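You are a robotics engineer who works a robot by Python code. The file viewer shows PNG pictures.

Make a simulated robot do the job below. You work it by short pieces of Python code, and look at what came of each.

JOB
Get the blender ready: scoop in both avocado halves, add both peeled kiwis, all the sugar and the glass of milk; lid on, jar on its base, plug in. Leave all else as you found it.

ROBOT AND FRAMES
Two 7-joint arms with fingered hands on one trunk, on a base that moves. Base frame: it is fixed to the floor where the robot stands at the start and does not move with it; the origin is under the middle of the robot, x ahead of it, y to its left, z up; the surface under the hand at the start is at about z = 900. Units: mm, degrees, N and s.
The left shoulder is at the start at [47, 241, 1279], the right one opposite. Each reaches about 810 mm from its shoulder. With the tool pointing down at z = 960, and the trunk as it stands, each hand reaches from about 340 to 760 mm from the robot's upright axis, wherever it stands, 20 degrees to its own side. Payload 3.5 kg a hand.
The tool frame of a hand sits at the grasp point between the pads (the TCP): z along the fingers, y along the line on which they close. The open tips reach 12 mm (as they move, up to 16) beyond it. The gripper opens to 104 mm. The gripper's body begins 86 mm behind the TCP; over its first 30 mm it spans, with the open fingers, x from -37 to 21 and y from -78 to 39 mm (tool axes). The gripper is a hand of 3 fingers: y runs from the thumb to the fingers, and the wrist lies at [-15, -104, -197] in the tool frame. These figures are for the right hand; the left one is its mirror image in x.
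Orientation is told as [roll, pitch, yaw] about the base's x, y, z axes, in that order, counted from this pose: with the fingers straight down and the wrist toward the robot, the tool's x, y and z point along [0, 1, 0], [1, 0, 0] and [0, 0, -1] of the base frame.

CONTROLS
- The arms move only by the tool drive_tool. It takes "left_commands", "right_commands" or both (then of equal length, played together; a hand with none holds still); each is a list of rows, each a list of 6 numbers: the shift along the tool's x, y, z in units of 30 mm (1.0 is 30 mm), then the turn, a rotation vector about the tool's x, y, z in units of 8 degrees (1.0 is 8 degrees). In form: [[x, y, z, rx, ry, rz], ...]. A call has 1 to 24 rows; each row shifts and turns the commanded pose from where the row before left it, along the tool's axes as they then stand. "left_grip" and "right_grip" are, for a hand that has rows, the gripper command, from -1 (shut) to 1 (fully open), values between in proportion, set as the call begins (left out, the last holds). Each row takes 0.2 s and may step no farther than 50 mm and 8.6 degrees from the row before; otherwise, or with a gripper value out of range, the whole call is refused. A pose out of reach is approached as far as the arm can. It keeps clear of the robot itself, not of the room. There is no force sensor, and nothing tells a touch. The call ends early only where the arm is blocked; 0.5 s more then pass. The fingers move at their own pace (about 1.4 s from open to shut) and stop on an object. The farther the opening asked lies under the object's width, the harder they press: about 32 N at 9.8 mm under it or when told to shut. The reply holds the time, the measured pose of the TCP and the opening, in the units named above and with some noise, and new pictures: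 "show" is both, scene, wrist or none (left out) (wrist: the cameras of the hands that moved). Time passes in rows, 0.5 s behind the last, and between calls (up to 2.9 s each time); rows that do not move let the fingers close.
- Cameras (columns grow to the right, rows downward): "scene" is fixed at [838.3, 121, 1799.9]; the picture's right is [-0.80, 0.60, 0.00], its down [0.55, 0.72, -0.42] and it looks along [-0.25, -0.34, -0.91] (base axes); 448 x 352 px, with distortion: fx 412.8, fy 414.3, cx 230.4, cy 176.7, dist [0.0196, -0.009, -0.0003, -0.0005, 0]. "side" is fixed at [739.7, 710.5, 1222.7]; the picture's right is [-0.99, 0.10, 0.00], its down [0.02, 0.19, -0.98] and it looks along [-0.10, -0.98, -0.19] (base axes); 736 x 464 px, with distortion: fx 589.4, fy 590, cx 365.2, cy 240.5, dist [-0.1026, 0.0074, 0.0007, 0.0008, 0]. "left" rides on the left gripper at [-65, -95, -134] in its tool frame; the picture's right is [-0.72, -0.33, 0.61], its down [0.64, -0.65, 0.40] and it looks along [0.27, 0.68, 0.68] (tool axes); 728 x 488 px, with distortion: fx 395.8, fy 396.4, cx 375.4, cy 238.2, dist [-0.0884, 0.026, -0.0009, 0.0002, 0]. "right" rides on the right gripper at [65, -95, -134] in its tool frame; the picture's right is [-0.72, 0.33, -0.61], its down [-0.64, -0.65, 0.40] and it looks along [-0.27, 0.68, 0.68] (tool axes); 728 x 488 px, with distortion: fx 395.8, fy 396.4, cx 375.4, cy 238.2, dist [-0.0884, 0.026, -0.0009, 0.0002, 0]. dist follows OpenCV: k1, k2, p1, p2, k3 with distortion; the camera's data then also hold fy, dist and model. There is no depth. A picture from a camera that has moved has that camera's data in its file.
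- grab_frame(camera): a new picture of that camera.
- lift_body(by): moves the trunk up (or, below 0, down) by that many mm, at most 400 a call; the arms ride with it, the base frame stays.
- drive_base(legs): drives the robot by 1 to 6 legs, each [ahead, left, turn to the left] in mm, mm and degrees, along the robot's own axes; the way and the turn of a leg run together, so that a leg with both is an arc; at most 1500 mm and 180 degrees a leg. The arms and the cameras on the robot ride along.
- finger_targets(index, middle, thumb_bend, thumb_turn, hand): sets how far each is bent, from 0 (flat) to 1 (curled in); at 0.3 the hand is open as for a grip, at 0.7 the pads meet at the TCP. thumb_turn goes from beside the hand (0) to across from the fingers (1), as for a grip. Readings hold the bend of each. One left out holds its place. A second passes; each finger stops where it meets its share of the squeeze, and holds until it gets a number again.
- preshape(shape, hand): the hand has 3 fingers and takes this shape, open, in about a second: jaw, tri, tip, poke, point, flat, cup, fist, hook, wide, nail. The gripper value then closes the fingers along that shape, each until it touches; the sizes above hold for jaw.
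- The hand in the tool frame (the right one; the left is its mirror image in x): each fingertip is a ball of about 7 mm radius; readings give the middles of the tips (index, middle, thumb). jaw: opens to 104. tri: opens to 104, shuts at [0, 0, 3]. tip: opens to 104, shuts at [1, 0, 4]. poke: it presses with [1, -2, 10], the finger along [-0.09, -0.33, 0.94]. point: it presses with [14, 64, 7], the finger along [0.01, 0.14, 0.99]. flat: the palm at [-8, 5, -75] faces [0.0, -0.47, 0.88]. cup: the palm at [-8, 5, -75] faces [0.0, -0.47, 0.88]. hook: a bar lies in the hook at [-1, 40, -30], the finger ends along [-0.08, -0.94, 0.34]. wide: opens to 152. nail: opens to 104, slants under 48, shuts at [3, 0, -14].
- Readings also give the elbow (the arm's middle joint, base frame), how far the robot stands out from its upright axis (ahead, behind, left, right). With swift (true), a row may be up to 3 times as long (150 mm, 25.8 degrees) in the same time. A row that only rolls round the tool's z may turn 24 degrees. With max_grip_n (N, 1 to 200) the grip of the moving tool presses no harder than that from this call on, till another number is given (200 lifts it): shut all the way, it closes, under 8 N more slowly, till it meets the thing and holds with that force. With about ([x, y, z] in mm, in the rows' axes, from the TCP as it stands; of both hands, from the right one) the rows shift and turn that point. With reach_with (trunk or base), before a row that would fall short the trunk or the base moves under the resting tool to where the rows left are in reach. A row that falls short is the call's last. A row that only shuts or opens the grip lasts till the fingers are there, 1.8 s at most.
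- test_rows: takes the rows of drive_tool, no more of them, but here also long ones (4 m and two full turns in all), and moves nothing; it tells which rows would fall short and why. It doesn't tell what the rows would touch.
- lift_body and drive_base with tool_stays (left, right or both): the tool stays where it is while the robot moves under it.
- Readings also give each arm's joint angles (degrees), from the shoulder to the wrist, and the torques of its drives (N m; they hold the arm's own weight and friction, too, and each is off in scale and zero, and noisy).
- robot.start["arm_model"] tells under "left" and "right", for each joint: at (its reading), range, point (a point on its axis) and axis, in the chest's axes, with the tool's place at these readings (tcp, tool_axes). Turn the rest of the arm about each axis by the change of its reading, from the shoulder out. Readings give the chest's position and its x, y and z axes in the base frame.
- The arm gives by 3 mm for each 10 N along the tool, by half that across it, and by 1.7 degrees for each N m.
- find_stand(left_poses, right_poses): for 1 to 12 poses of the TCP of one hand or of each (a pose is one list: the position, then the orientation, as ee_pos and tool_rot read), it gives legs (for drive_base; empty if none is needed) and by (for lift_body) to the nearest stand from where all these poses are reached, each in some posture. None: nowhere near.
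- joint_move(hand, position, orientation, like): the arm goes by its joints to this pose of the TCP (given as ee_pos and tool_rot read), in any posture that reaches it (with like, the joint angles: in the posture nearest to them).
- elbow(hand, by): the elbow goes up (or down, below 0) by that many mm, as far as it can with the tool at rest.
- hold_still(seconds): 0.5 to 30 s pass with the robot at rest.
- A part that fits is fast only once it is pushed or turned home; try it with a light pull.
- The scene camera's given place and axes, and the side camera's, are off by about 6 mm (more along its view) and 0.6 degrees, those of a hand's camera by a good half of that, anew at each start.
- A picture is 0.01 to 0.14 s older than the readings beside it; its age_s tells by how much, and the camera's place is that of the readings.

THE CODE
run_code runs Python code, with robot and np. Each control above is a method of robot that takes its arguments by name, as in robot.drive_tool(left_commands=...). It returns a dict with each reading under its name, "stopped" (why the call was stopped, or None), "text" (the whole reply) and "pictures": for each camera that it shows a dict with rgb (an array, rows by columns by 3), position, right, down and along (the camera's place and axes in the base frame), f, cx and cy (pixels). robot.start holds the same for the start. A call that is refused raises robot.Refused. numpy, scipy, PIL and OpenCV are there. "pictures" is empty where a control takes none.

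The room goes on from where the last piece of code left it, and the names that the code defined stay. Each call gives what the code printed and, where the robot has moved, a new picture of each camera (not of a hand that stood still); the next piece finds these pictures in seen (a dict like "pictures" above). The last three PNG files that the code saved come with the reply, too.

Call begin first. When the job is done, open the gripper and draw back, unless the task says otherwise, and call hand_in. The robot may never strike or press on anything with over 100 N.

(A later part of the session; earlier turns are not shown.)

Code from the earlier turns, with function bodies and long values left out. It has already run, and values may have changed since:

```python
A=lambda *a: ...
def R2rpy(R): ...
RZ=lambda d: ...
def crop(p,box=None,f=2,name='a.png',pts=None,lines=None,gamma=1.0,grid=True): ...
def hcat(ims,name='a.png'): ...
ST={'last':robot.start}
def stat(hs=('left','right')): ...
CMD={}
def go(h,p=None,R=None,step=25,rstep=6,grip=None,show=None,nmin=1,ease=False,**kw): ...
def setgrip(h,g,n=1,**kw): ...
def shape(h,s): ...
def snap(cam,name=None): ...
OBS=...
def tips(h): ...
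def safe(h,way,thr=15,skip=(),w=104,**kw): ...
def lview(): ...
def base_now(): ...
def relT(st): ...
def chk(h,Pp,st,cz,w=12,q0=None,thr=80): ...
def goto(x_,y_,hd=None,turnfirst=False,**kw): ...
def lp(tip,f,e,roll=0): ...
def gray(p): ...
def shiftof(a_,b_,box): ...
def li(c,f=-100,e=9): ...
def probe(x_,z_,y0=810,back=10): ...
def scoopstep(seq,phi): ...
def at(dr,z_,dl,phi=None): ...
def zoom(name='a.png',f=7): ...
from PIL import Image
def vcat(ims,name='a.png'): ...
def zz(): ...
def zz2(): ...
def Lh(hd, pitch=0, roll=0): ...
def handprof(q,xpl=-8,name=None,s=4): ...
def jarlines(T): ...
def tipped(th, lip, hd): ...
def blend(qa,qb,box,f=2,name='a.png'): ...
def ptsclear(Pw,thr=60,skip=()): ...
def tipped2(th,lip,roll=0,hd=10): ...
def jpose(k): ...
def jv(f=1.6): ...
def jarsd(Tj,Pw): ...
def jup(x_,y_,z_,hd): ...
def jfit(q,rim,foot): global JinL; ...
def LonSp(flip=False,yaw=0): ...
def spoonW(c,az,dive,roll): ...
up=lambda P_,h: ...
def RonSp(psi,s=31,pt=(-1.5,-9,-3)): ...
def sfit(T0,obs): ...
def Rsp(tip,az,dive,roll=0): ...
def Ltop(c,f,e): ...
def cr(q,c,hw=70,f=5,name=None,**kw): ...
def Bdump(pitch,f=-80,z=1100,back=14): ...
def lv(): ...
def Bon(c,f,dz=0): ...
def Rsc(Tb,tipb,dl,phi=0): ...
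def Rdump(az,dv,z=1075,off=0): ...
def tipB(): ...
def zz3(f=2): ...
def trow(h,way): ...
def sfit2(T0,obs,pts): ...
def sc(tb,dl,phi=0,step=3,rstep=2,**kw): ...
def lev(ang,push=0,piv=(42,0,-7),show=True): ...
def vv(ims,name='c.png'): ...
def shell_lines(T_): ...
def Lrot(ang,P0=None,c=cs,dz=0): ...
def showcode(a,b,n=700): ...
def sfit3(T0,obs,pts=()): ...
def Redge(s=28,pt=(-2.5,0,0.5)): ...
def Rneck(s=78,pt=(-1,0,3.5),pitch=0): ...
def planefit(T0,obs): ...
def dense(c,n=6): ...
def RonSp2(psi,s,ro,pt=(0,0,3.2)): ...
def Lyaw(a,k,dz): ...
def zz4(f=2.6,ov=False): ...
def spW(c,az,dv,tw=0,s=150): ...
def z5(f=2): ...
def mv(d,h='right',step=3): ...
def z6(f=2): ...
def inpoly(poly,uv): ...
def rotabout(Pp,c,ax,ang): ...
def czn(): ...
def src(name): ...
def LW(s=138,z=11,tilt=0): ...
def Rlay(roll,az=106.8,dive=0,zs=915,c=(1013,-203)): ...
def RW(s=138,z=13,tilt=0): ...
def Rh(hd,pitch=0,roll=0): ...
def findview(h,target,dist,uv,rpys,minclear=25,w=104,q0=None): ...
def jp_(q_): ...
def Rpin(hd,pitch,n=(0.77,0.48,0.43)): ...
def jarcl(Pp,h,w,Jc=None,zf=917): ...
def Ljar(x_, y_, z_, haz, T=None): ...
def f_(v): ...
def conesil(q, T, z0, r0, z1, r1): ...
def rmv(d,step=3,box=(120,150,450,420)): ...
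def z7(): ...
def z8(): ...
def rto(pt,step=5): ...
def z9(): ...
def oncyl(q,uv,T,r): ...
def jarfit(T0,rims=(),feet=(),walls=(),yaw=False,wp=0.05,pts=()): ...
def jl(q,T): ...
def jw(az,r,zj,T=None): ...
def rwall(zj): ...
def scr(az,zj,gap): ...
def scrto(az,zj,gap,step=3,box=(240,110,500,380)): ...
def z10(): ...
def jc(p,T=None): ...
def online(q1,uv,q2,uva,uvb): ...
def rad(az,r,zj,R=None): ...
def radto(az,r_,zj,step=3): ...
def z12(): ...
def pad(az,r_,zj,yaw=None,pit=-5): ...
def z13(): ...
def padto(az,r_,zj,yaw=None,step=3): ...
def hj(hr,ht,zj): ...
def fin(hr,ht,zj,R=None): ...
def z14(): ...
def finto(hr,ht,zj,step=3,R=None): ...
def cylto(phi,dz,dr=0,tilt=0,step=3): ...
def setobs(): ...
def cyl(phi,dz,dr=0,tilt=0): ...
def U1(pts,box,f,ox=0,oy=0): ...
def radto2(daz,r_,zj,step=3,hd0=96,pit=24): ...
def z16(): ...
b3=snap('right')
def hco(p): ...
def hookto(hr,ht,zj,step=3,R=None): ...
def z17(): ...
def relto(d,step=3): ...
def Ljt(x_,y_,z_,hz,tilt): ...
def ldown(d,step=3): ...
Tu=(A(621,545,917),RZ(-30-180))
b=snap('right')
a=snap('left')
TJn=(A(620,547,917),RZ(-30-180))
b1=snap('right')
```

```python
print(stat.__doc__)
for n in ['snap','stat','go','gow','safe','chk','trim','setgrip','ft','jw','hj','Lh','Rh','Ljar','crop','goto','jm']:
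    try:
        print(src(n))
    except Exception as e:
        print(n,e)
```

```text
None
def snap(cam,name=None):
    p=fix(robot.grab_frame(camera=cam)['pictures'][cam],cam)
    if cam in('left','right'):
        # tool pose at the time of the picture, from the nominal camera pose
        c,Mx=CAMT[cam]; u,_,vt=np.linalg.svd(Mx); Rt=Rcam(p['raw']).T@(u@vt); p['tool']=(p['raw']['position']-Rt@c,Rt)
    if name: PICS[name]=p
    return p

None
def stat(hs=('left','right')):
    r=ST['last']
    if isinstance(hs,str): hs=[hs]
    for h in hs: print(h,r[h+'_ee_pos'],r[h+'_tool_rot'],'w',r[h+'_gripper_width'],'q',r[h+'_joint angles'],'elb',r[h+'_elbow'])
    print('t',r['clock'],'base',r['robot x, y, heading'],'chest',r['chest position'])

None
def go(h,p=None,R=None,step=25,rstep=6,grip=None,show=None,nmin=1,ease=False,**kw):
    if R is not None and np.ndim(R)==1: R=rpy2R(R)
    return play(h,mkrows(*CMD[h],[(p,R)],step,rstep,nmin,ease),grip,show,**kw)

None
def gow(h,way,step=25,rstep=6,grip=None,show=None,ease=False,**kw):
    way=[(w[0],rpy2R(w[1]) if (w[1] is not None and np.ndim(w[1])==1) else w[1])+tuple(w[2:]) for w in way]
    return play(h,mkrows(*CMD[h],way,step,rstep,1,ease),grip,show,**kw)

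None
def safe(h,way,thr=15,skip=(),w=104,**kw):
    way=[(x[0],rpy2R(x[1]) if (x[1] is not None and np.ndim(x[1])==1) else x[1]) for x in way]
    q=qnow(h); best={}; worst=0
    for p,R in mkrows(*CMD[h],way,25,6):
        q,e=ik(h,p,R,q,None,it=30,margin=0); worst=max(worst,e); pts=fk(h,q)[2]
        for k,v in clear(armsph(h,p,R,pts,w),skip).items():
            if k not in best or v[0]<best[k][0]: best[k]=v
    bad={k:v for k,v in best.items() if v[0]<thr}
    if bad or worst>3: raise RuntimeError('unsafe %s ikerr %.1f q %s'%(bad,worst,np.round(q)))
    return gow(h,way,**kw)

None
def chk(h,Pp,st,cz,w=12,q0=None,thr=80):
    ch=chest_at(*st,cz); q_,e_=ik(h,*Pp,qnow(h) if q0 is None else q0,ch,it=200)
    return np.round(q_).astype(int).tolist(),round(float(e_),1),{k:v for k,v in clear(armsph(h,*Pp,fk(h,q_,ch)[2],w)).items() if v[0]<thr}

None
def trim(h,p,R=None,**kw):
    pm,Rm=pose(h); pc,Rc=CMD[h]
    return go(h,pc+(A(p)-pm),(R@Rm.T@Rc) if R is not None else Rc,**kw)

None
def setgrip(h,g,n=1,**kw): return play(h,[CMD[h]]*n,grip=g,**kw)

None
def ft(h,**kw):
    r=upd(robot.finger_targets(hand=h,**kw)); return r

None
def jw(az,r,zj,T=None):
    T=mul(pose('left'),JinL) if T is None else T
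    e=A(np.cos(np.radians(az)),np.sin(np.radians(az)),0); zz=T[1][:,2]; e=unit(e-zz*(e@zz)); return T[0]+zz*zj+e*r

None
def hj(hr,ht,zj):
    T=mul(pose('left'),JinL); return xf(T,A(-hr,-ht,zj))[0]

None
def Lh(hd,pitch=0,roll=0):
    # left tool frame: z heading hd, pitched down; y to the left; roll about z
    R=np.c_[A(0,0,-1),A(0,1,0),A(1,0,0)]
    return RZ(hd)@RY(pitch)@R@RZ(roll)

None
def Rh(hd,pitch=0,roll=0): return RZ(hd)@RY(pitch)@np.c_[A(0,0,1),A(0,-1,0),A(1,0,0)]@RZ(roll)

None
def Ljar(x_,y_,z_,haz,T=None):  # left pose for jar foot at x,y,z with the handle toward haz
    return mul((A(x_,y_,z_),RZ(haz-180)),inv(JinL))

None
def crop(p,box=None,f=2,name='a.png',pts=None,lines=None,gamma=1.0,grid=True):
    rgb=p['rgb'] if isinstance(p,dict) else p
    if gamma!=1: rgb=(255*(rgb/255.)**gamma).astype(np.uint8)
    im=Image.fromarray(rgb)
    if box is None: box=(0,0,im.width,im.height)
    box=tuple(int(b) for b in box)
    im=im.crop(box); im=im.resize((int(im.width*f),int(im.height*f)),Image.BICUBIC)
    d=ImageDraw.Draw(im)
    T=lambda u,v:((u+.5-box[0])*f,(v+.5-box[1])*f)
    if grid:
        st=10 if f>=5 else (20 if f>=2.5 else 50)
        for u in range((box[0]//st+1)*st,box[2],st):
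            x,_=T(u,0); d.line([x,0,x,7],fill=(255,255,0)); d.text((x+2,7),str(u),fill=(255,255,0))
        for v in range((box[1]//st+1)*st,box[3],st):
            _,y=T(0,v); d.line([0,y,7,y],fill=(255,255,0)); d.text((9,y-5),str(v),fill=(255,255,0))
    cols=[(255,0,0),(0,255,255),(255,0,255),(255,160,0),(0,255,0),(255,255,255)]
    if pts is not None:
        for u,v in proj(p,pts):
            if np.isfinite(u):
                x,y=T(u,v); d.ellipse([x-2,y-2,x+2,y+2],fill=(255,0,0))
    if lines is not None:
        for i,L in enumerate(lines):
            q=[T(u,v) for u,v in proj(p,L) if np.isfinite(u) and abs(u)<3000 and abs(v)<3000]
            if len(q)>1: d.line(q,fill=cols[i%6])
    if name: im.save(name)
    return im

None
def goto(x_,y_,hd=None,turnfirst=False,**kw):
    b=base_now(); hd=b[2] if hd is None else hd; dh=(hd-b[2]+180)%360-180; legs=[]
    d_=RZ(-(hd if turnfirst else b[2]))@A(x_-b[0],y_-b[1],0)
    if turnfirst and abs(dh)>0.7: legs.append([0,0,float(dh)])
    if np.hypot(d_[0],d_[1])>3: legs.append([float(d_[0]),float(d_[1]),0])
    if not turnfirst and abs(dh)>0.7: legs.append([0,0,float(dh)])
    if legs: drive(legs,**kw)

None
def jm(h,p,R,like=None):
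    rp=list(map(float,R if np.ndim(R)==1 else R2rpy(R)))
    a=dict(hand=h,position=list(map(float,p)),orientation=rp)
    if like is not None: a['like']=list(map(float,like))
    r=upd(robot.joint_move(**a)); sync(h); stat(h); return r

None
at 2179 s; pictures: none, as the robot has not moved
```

```python
pl=snap('left'); pr=snap('right')
crop(pl,None,1.5,'a.png'); crop(pr,None,1.5,'b.png')
stat()
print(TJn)
for n in ['rad','radto','fin','finto','hookto','pad','padto','hco','jc','jarlines','jarfit','rwall','Rpin','tips','lookpose','findview','play','Ltop']:
    try: print(src(n))
    except Exception as e: print(n,e)
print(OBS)
```

```text
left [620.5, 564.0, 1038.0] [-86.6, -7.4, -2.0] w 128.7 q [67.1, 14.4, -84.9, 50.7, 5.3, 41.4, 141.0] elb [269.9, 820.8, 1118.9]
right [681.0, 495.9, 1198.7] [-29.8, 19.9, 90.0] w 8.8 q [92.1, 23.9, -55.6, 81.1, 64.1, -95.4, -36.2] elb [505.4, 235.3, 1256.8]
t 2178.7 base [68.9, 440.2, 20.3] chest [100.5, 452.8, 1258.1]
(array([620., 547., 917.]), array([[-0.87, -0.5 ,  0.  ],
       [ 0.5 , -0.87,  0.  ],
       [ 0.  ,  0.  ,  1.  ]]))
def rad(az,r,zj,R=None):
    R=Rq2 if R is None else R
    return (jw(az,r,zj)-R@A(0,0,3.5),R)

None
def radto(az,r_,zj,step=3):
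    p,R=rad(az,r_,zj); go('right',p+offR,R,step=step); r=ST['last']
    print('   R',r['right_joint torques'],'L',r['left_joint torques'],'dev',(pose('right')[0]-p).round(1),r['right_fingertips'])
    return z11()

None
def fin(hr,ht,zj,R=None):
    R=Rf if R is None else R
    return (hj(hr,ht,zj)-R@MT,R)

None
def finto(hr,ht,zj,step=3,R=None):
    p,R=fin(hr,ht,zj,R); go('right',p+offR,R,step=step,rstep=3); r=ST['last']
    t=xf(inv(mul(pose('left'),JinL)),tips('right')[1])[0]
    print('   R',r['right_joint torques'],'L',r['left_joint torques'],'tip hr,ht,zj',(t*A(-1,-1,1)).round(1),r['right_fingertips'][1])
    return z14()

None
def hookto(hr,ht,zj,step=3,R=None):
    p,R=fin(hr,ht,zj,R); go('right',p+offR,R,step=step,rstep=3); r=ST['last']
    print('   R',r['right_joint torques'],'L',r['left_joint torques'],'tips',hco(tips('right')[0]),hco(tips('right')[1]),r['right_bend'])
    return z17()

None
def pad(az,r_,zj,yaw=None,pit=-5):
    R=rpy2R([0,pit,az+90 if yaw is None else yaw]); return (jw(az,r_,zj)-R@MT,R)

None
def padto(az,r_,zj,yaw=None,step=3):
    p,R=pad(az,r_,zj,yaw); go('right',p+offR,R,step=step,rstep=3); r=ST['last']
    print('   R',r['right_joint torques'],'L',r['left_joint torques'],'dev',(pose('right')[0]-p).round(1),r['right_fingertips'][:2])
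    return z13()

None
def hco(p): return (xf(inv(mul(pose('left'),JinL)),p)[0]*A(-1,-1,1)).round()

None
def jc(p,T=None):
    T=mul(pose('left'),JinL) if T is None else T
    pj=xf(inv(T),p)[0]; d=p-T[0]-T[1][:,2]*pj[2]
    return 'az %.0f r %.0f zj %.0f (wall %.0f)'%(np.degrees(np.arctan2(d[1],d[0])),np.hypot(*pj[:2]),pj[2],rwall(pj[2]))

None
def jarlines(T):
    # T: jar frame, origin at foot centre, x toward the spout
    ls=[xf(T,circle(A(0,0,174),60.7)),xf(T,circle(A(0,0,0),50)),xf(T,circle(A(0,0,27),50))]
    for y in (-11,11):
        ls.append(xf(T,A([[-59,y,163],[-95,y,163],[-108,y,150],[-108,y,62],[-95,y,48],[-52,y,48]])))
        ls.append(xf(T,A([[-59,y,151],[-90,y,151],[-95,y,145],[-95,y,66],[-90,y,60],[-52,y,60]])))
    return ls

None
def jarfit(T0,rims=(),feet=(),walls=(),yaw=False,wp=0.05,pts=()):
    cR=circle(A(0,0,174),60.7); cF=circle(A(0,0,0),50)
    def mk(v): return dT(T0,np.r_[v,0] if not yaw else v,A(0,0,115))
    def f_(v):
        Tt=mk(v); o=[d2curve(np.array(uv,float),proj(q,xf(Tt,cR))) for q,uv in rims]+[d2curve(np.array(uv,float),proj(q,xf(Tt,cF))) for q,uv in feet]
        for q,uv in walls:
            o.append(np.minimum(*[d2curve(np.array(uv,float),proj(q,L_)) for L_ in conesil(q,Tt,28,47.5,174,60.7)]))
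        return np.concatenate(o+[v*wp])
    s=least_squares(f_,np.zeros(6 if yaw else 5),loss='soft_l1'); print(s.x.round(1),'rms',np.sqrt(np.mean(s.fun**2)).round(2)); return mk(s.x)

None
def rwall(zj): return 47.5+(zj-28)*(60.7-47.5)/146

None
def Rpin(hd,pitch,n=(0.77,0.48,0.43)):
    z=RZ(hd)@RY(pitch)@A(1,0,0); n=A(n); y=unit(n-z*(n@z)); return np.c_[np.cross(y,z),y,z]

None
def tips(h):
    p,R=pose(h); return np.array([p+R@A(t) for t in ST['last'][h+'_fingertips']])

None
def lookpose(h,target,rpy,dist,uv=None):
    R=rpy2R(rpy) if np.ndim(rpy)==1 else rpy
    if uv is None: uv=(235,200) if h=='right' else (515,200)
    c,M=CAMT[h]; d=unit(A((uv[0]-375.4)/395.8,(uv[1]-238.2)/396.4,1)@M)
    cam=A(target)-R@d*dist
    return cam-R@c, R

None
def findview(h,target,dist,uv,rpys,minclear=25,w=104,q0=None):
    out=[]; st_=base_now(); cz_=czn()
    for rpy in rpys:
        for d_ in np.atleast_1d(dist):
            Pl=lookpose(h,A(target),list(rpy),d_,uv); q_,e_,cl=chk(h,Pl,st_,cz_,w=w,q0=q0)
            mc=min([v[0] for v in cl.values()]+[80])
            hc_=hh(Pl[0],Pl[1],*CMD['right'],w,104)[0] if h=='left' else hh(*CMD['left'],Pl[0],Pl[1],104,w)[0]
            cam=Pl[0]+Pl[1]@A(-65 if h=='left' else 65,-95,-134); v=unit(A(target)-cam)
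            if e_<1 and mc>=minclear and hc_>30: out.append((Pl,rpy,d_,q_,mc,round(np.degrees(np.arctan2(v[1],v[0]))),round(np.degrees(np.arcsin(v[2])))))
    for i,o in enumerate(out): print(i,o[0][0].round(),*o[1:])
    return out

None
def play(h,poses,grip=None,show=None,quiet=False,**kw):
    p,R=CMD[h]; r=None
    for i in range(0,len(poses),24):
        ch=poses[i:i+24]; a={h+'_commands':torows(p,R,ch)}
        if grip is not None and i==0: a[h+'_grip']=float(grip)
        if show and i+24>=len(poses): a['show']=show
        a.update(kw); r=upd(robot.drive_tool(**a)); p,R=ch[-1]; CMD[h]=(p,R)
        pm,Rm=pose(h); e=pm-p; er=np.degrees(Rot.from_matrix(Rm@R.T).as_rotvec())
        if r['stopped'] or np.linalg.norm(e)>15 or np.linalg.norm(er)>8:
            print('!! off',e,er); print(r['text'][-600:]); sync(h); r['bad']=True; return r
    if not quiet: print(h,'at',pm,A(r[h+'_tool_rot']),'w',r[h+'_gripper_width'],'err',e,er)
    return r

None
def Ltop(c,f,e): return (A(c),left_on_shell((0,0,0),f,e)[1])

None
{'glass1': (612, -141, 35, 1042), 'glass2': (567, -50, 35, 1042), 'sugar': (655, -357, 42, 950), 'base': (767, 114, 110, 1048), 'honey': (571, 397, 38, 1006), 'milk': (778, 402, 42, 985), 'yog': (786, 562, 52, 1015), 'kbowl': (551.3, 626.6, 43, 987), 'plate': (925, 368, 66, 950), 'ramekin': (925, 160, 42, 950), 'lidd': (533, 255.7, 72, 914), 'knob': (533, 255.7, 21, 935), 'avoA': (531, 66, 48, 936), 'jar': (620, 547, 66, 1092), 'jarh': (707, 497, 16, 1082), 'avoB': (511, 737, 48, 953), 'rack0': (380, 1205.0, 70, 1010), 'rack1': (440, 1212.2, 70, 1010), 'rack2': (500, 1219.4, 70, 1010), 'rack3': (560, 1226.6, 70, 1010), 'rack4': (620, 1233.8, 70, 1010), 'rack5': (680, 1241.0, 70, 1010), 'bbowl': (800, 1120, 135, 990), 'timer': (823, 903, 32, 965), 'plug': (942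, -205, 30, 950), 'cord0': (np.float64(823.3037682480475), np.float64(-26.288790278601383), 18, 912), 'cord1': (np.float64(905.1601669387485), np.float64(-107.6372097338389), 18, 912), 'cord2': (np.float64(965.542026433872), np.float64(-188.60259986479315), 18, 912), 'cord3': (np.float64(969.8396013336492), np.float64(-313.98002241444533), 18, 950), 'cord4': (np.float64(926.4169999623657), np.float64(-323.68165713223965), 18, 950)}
at 2179 s; pictures: a.png, b.png
```

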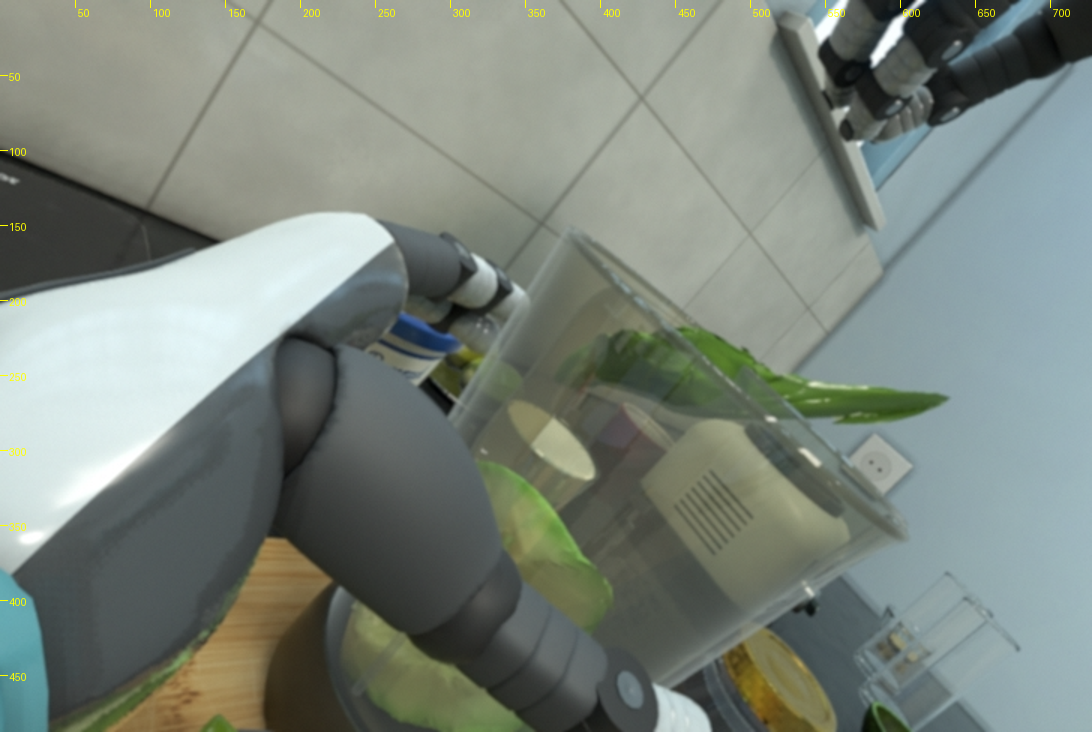

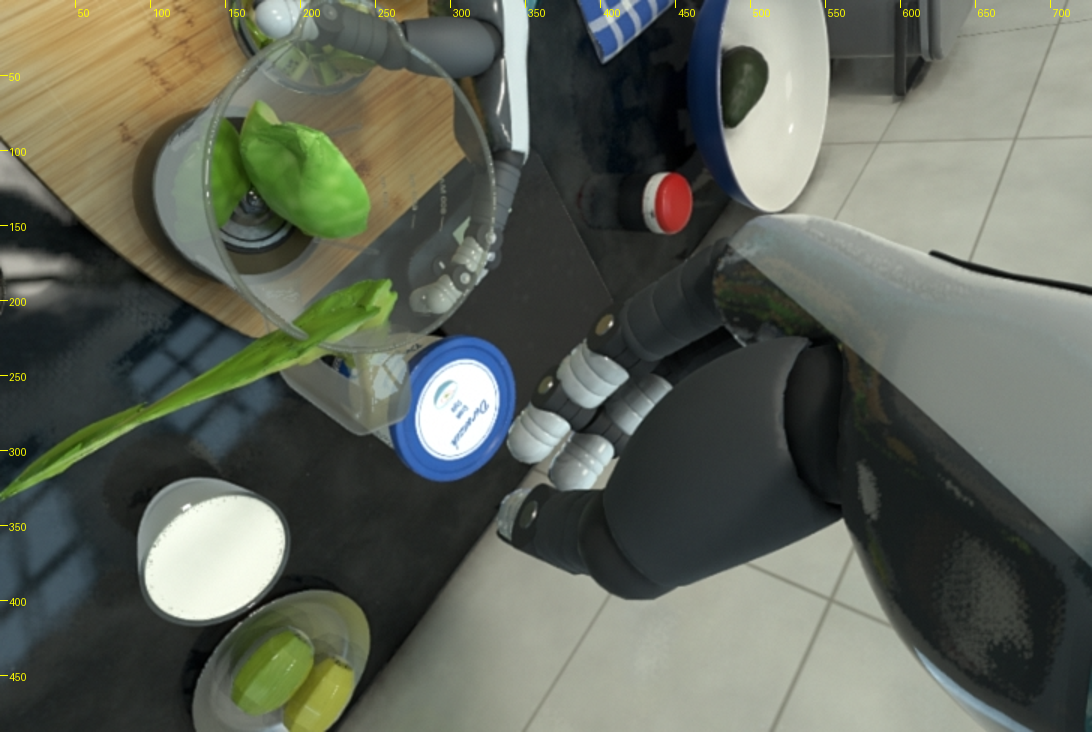

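```python
crop(pr,(0,140,320,350),5,'a.png',lines=jarlines(TJn),gamma=0.8); crop(pl,(340,130,660,380),5,'b.png',lines=jarlines(TJn),gamma=0.8)
ps=snap('side'); crop(ps,None,2,'c.png')
```

```text
at 2179 s; pictures: a.png, b.png, c.png
```

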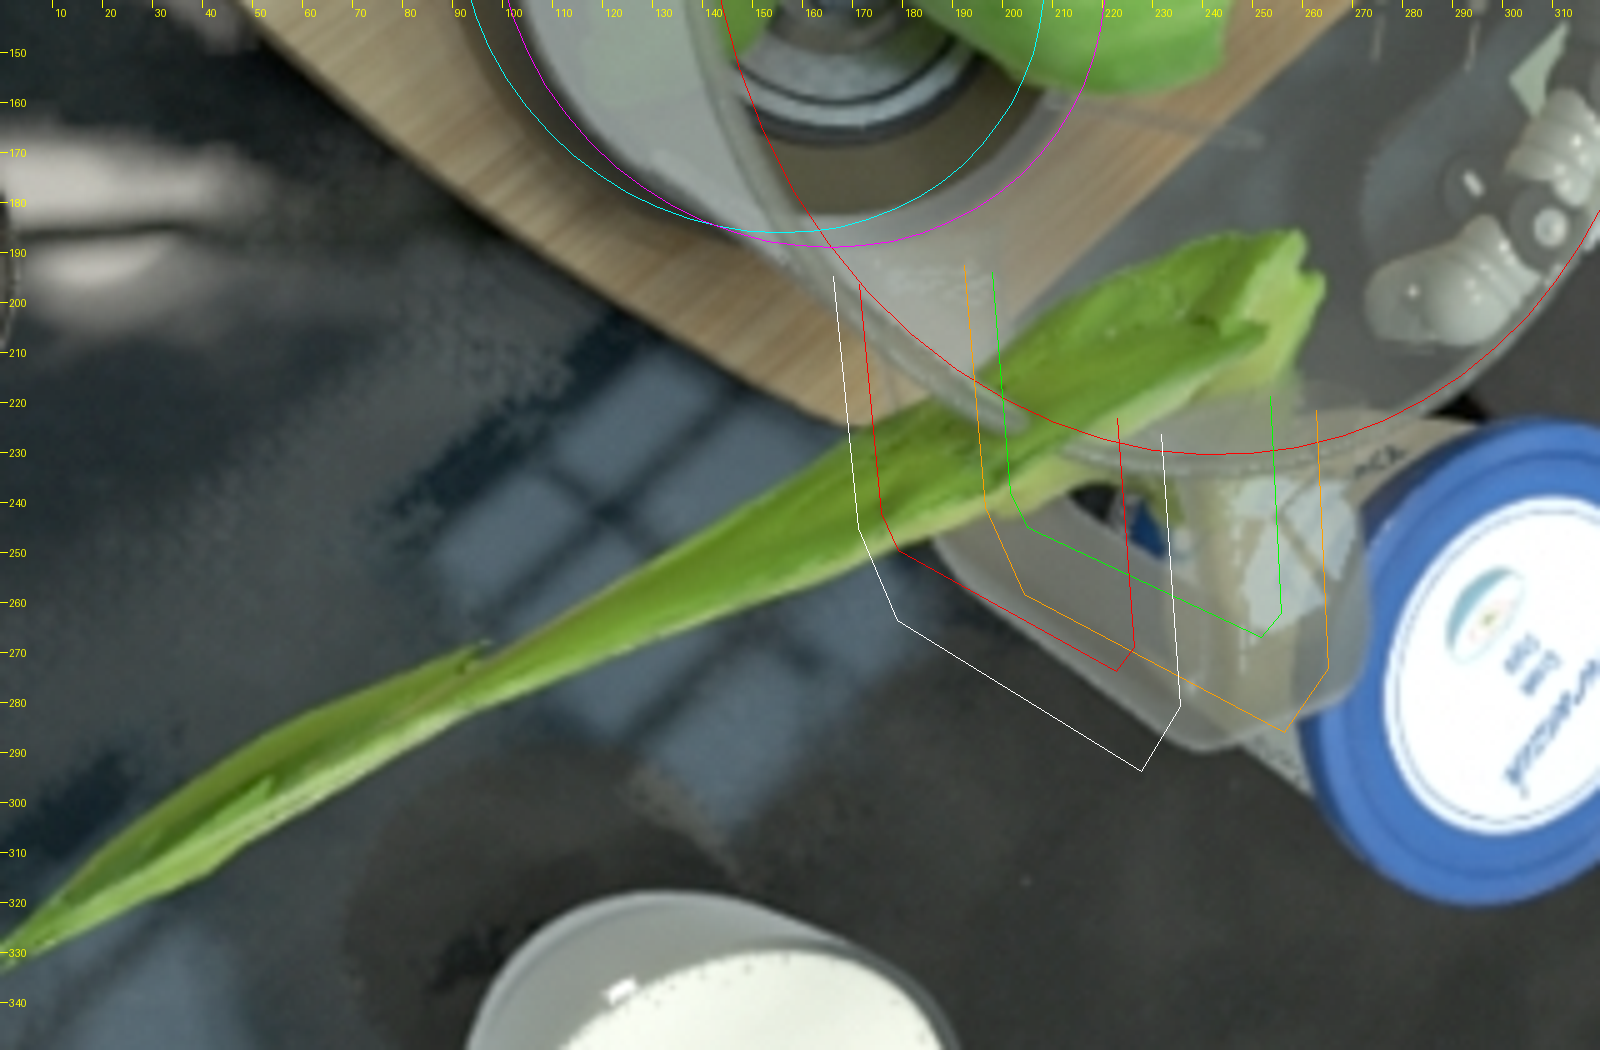

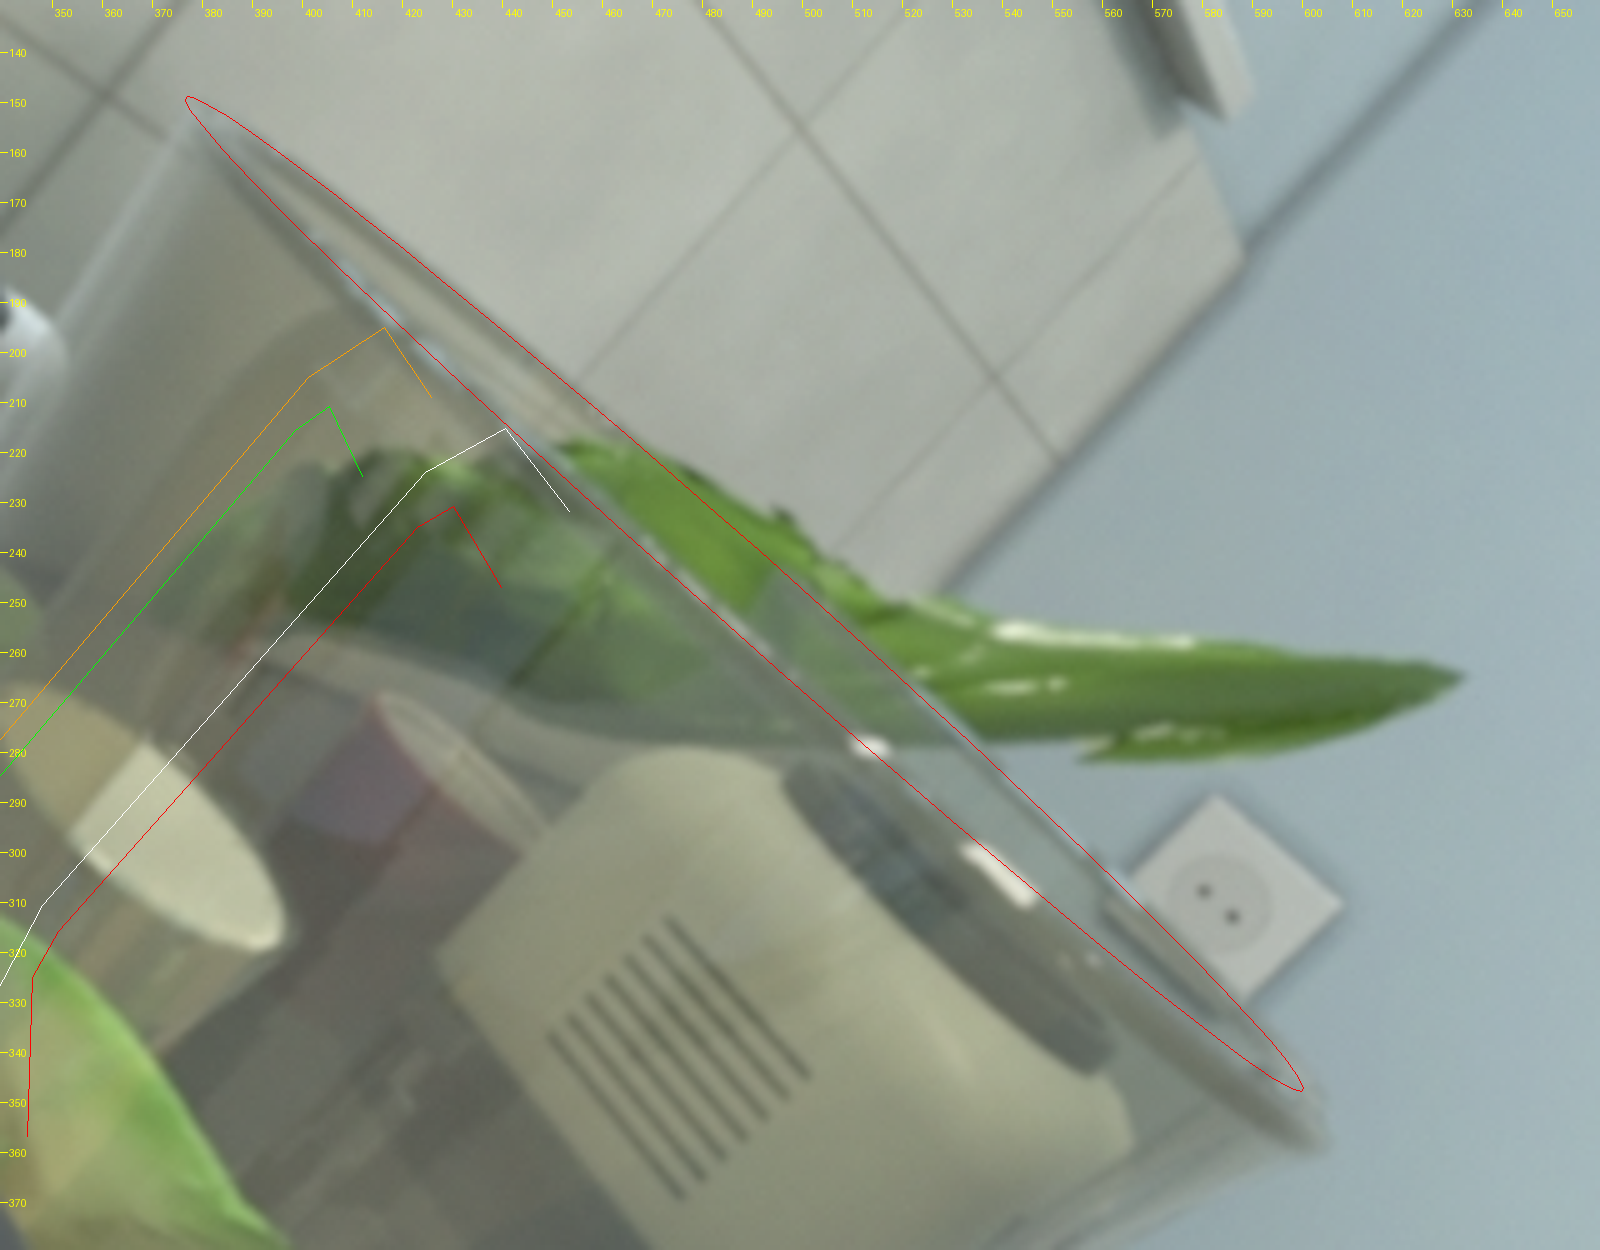

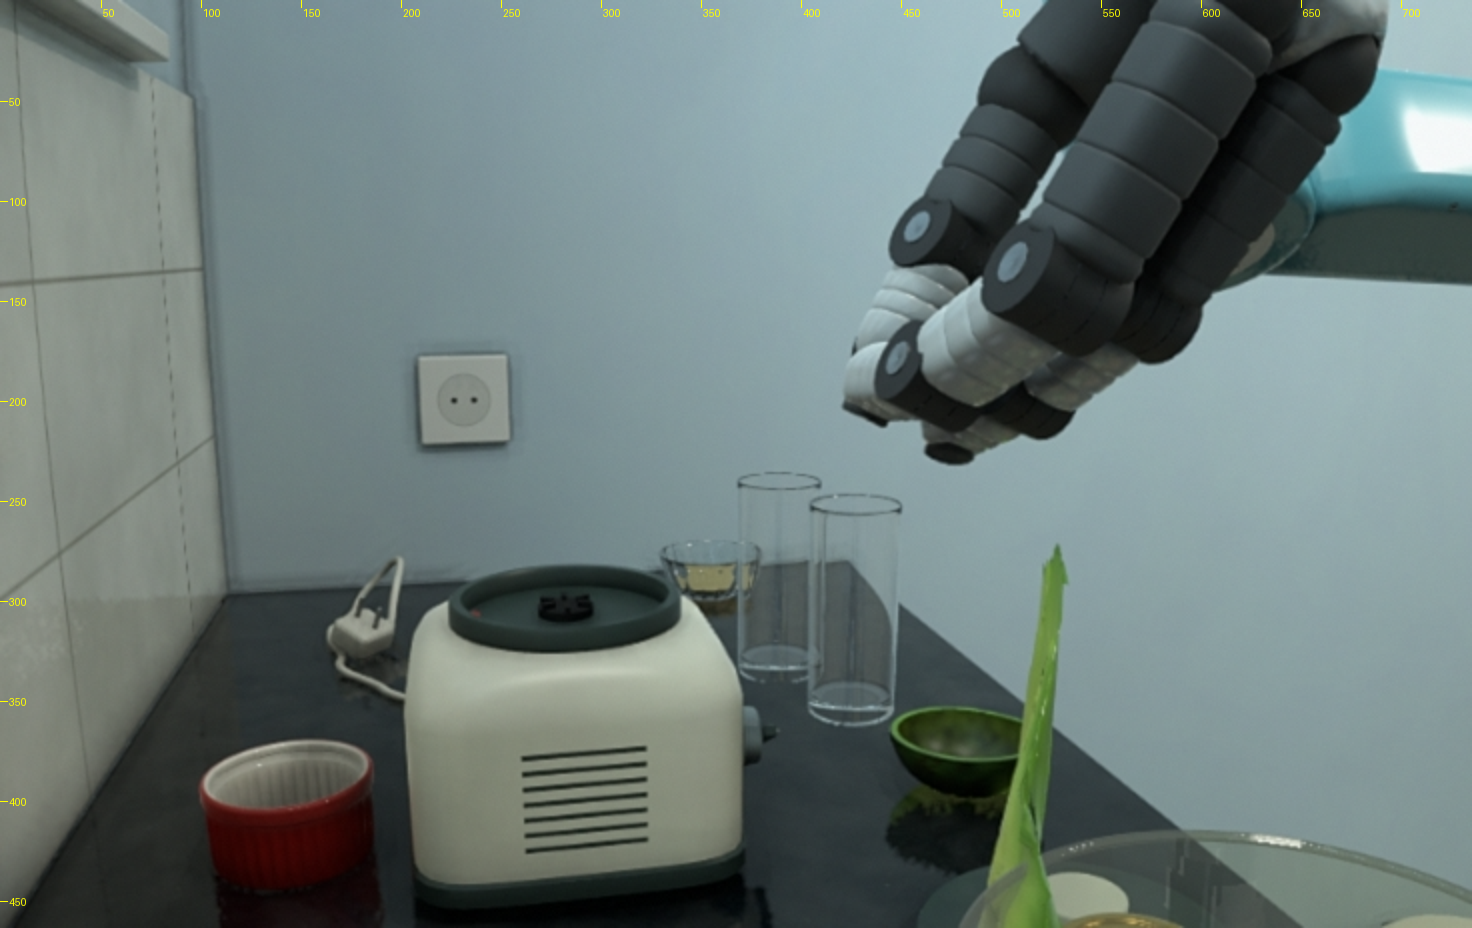

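```python
crop(pr,(80,0,360,300),4,'a.png',lines=jarlines(TJn),gamma=0.8)
print(src('U1')); print(src('hh')); print(src('setobs')); print(src('armsph')); print(src('trow'))
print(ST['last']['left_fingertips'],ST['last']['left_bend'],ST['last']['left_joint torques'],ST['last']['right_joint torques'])
print([jc(t,TJn) for t in tips('left')])
```

```text
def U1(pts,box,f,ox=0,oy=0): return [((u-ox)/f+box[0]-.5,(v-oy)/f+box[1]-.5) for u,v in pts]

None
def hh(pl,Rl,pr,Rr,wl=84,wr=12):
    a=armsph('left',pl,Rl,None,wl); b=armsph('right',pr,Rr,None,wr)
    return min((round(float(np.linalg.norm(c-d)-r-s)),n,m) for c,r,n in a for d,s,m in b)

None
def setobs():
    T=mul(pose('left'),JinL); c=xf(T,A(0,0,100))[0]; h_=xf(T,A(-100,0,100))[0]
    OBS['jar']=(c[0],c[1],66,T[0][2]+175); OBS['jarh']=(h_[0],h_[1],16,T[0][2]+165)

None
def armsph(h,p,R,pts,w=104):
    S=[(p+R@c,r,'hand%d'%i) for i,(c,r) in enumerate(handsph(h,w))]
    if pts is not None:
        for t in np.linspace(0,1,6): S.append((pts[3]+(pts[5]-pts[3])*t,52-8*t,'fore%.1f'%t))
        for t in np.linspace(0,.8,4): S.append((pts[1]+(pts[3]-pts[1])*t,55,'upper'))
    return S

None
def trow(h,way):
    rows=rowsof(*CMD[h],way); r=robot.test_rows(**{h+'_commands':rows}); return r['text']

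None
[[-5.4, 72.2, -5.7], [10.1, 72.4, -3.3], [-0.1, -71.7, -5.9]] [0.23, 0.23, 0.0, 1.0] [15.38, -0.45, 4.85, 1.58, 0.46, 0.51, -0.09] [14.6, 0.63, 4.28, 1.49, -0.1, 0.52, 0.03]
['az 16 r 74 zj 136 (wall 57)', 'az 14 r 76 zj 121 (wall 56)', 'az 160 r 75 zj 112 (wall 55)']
at 2179 s; pictures: a.png
```

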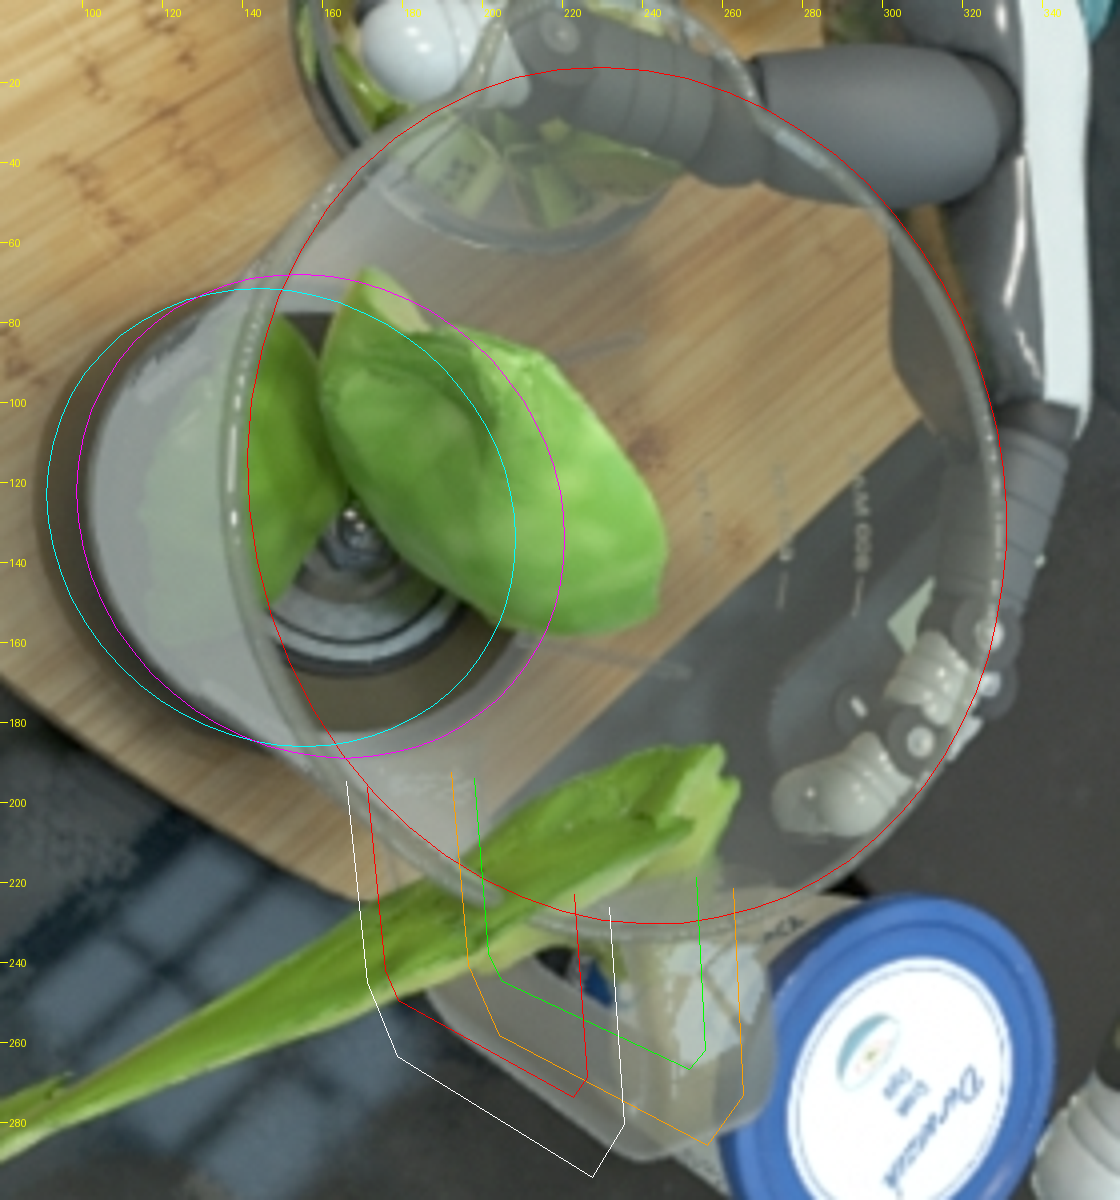

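```python
bx=(80,0,360,300)
rims=[(pr,U1([(219,500),(228,600),(262,690),(330,785),(420,855),(570,930),(660,940),(780,915),(870,862),(995,440),(965,320),(905,220),(820,140),(255,265),(228,380)],bx,4)),
      (pl,U1([(180,115),(1328,1140)],(340,130,660,380),5))]
feet=[(pr,U1([(37,490),(50,410),(100,335),(55,590),(120,675)],bx,4))]
Tn=jarfit(TJn,rims[:1],feet,wp=0.3)
print(Tn[0],R2rpy(Tn[1]))
for az in (-26,-23,-20):
    Tt=(A(Tn[0][0],Tn[0][1],917),RZ(az-180)); crop(pr,(160,180,300,310),4,'t%d.png'%-az,lines=jarlines(Tt),gamma=0.8)
hcat([Image.open('t%d.png'%a) for a in (26,23,20)],'a.png')
p,R=CMD['left']; print(p,R2rpy(R))
print(trow('left',[(A(620,538,1038),R)]))
```

```text
[-2.  -4.   6.   0.8  0.1] rms 1.07
[617.89 544.59 923.  ] [ 179.54    0.67 -120.  ]
[ 620.8  565.3 1039.1] [-86.5  -7.4  -2. ]
every row is in reach
left fingertips at the last pose, as now bent (base frame): [[692.0, 539.0, 1053.0], [694.0, 539.0, 1036.0], [550.0, 545.0, 1028.0]]
at 2179 s; pictures: scene, side, t23.png, t20.png, a.png
```

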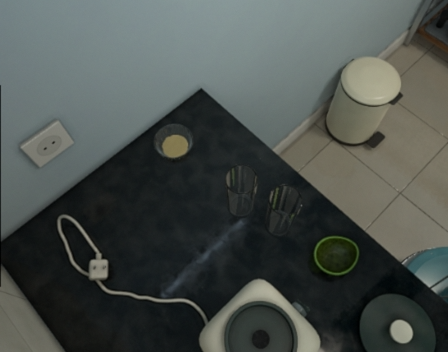

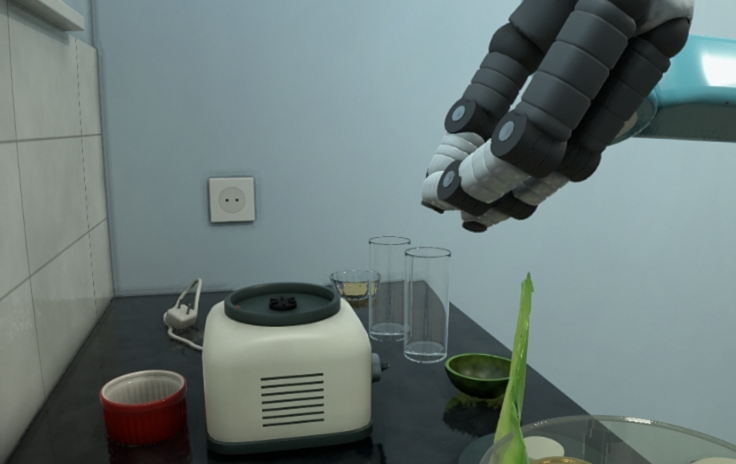

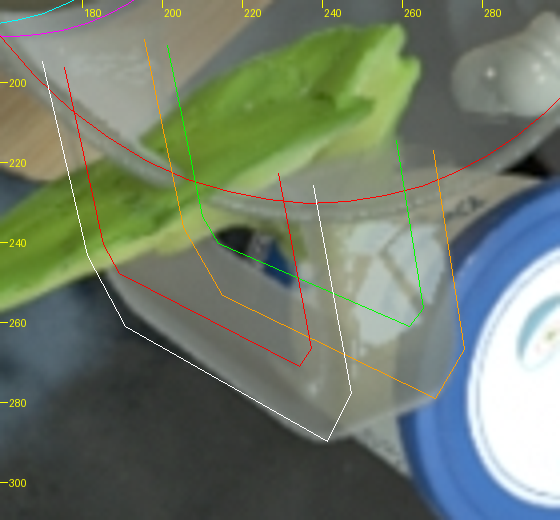

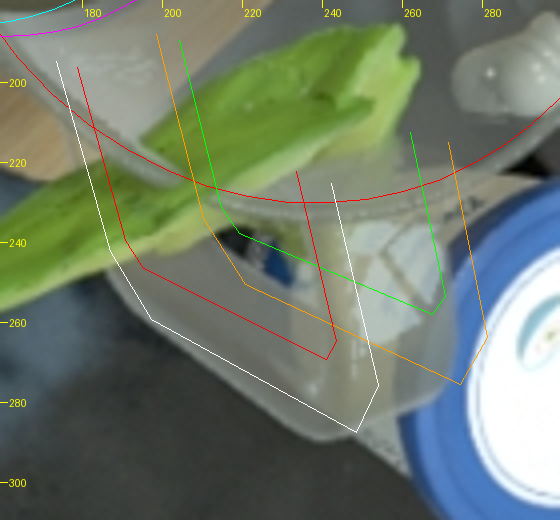

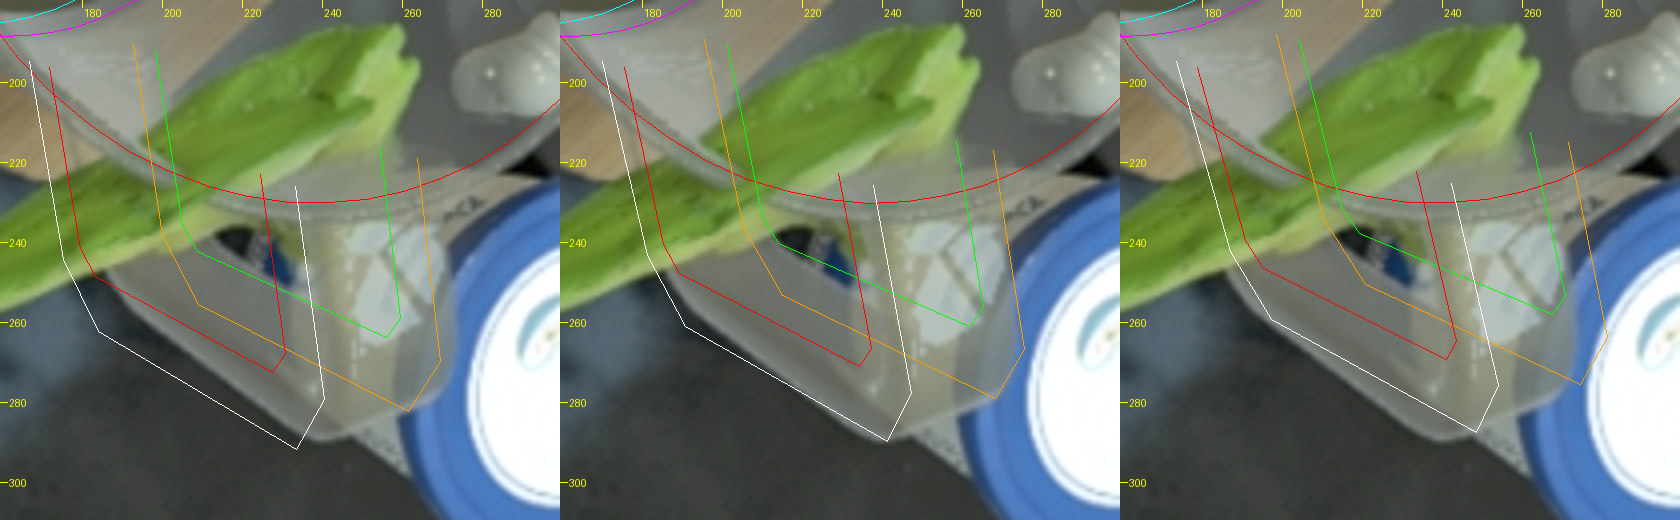

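```python
TJn=(A(619,544.5,917),RZ(-24-180))
p,R=CMD['left']
go('left',A(619.5,538,1039),R,step=4)
print([jc(t,TJn) for t in tips('left')])
setgrip('left',118/76-1,4,max_grip_n=200); print(ST['last']['left_gripper_width'],ST['last']['left_fingertips'],ST['last']['left_joint torques'])
print([jc(t,TJn) for t in tips('left')])
pr=snap('right'); crop(pr,(80,0,360,300),4,'a.png',lines=jarlines(TJn),gamma=0.8,pts=tips('left'))
```

```text
left at [ 620.4  537.9 1036.7] [-86.8  -7.4  -1.9] w 128.7 err [ 0.9 -0.1 -2.3] [-0.3   0.01  0.06]
['az -3 r 72 zj 135 (wall 57)', 'az -4 r 75 zj 119 (wall 56)', 'az 179 r 70 zj 111 (wall 55)']
left at [ 620.8  537.8 1036.8] [-86.9  -7.5  -1.9] w 119.4 err [ 1.3 -0.2 -2.2] [-0.4  -0.09  0.05]
119.4 [[-5.6, 65.6, -0.6], [10.4, 66.1, -1.4], [0.8, -66.3, -2.4]] [15.08, -2.59, 5.02, 2.81, 0.44, 0.77, -0.06]
['az -7 r 67 zj 134 (wall 57)', 'az -6 r 69 zj 118 (wall 56)', 'az -178 r 64 zj 110 (wall 55)']
at 2182 s; pictures: scene, left, side, a.png
```

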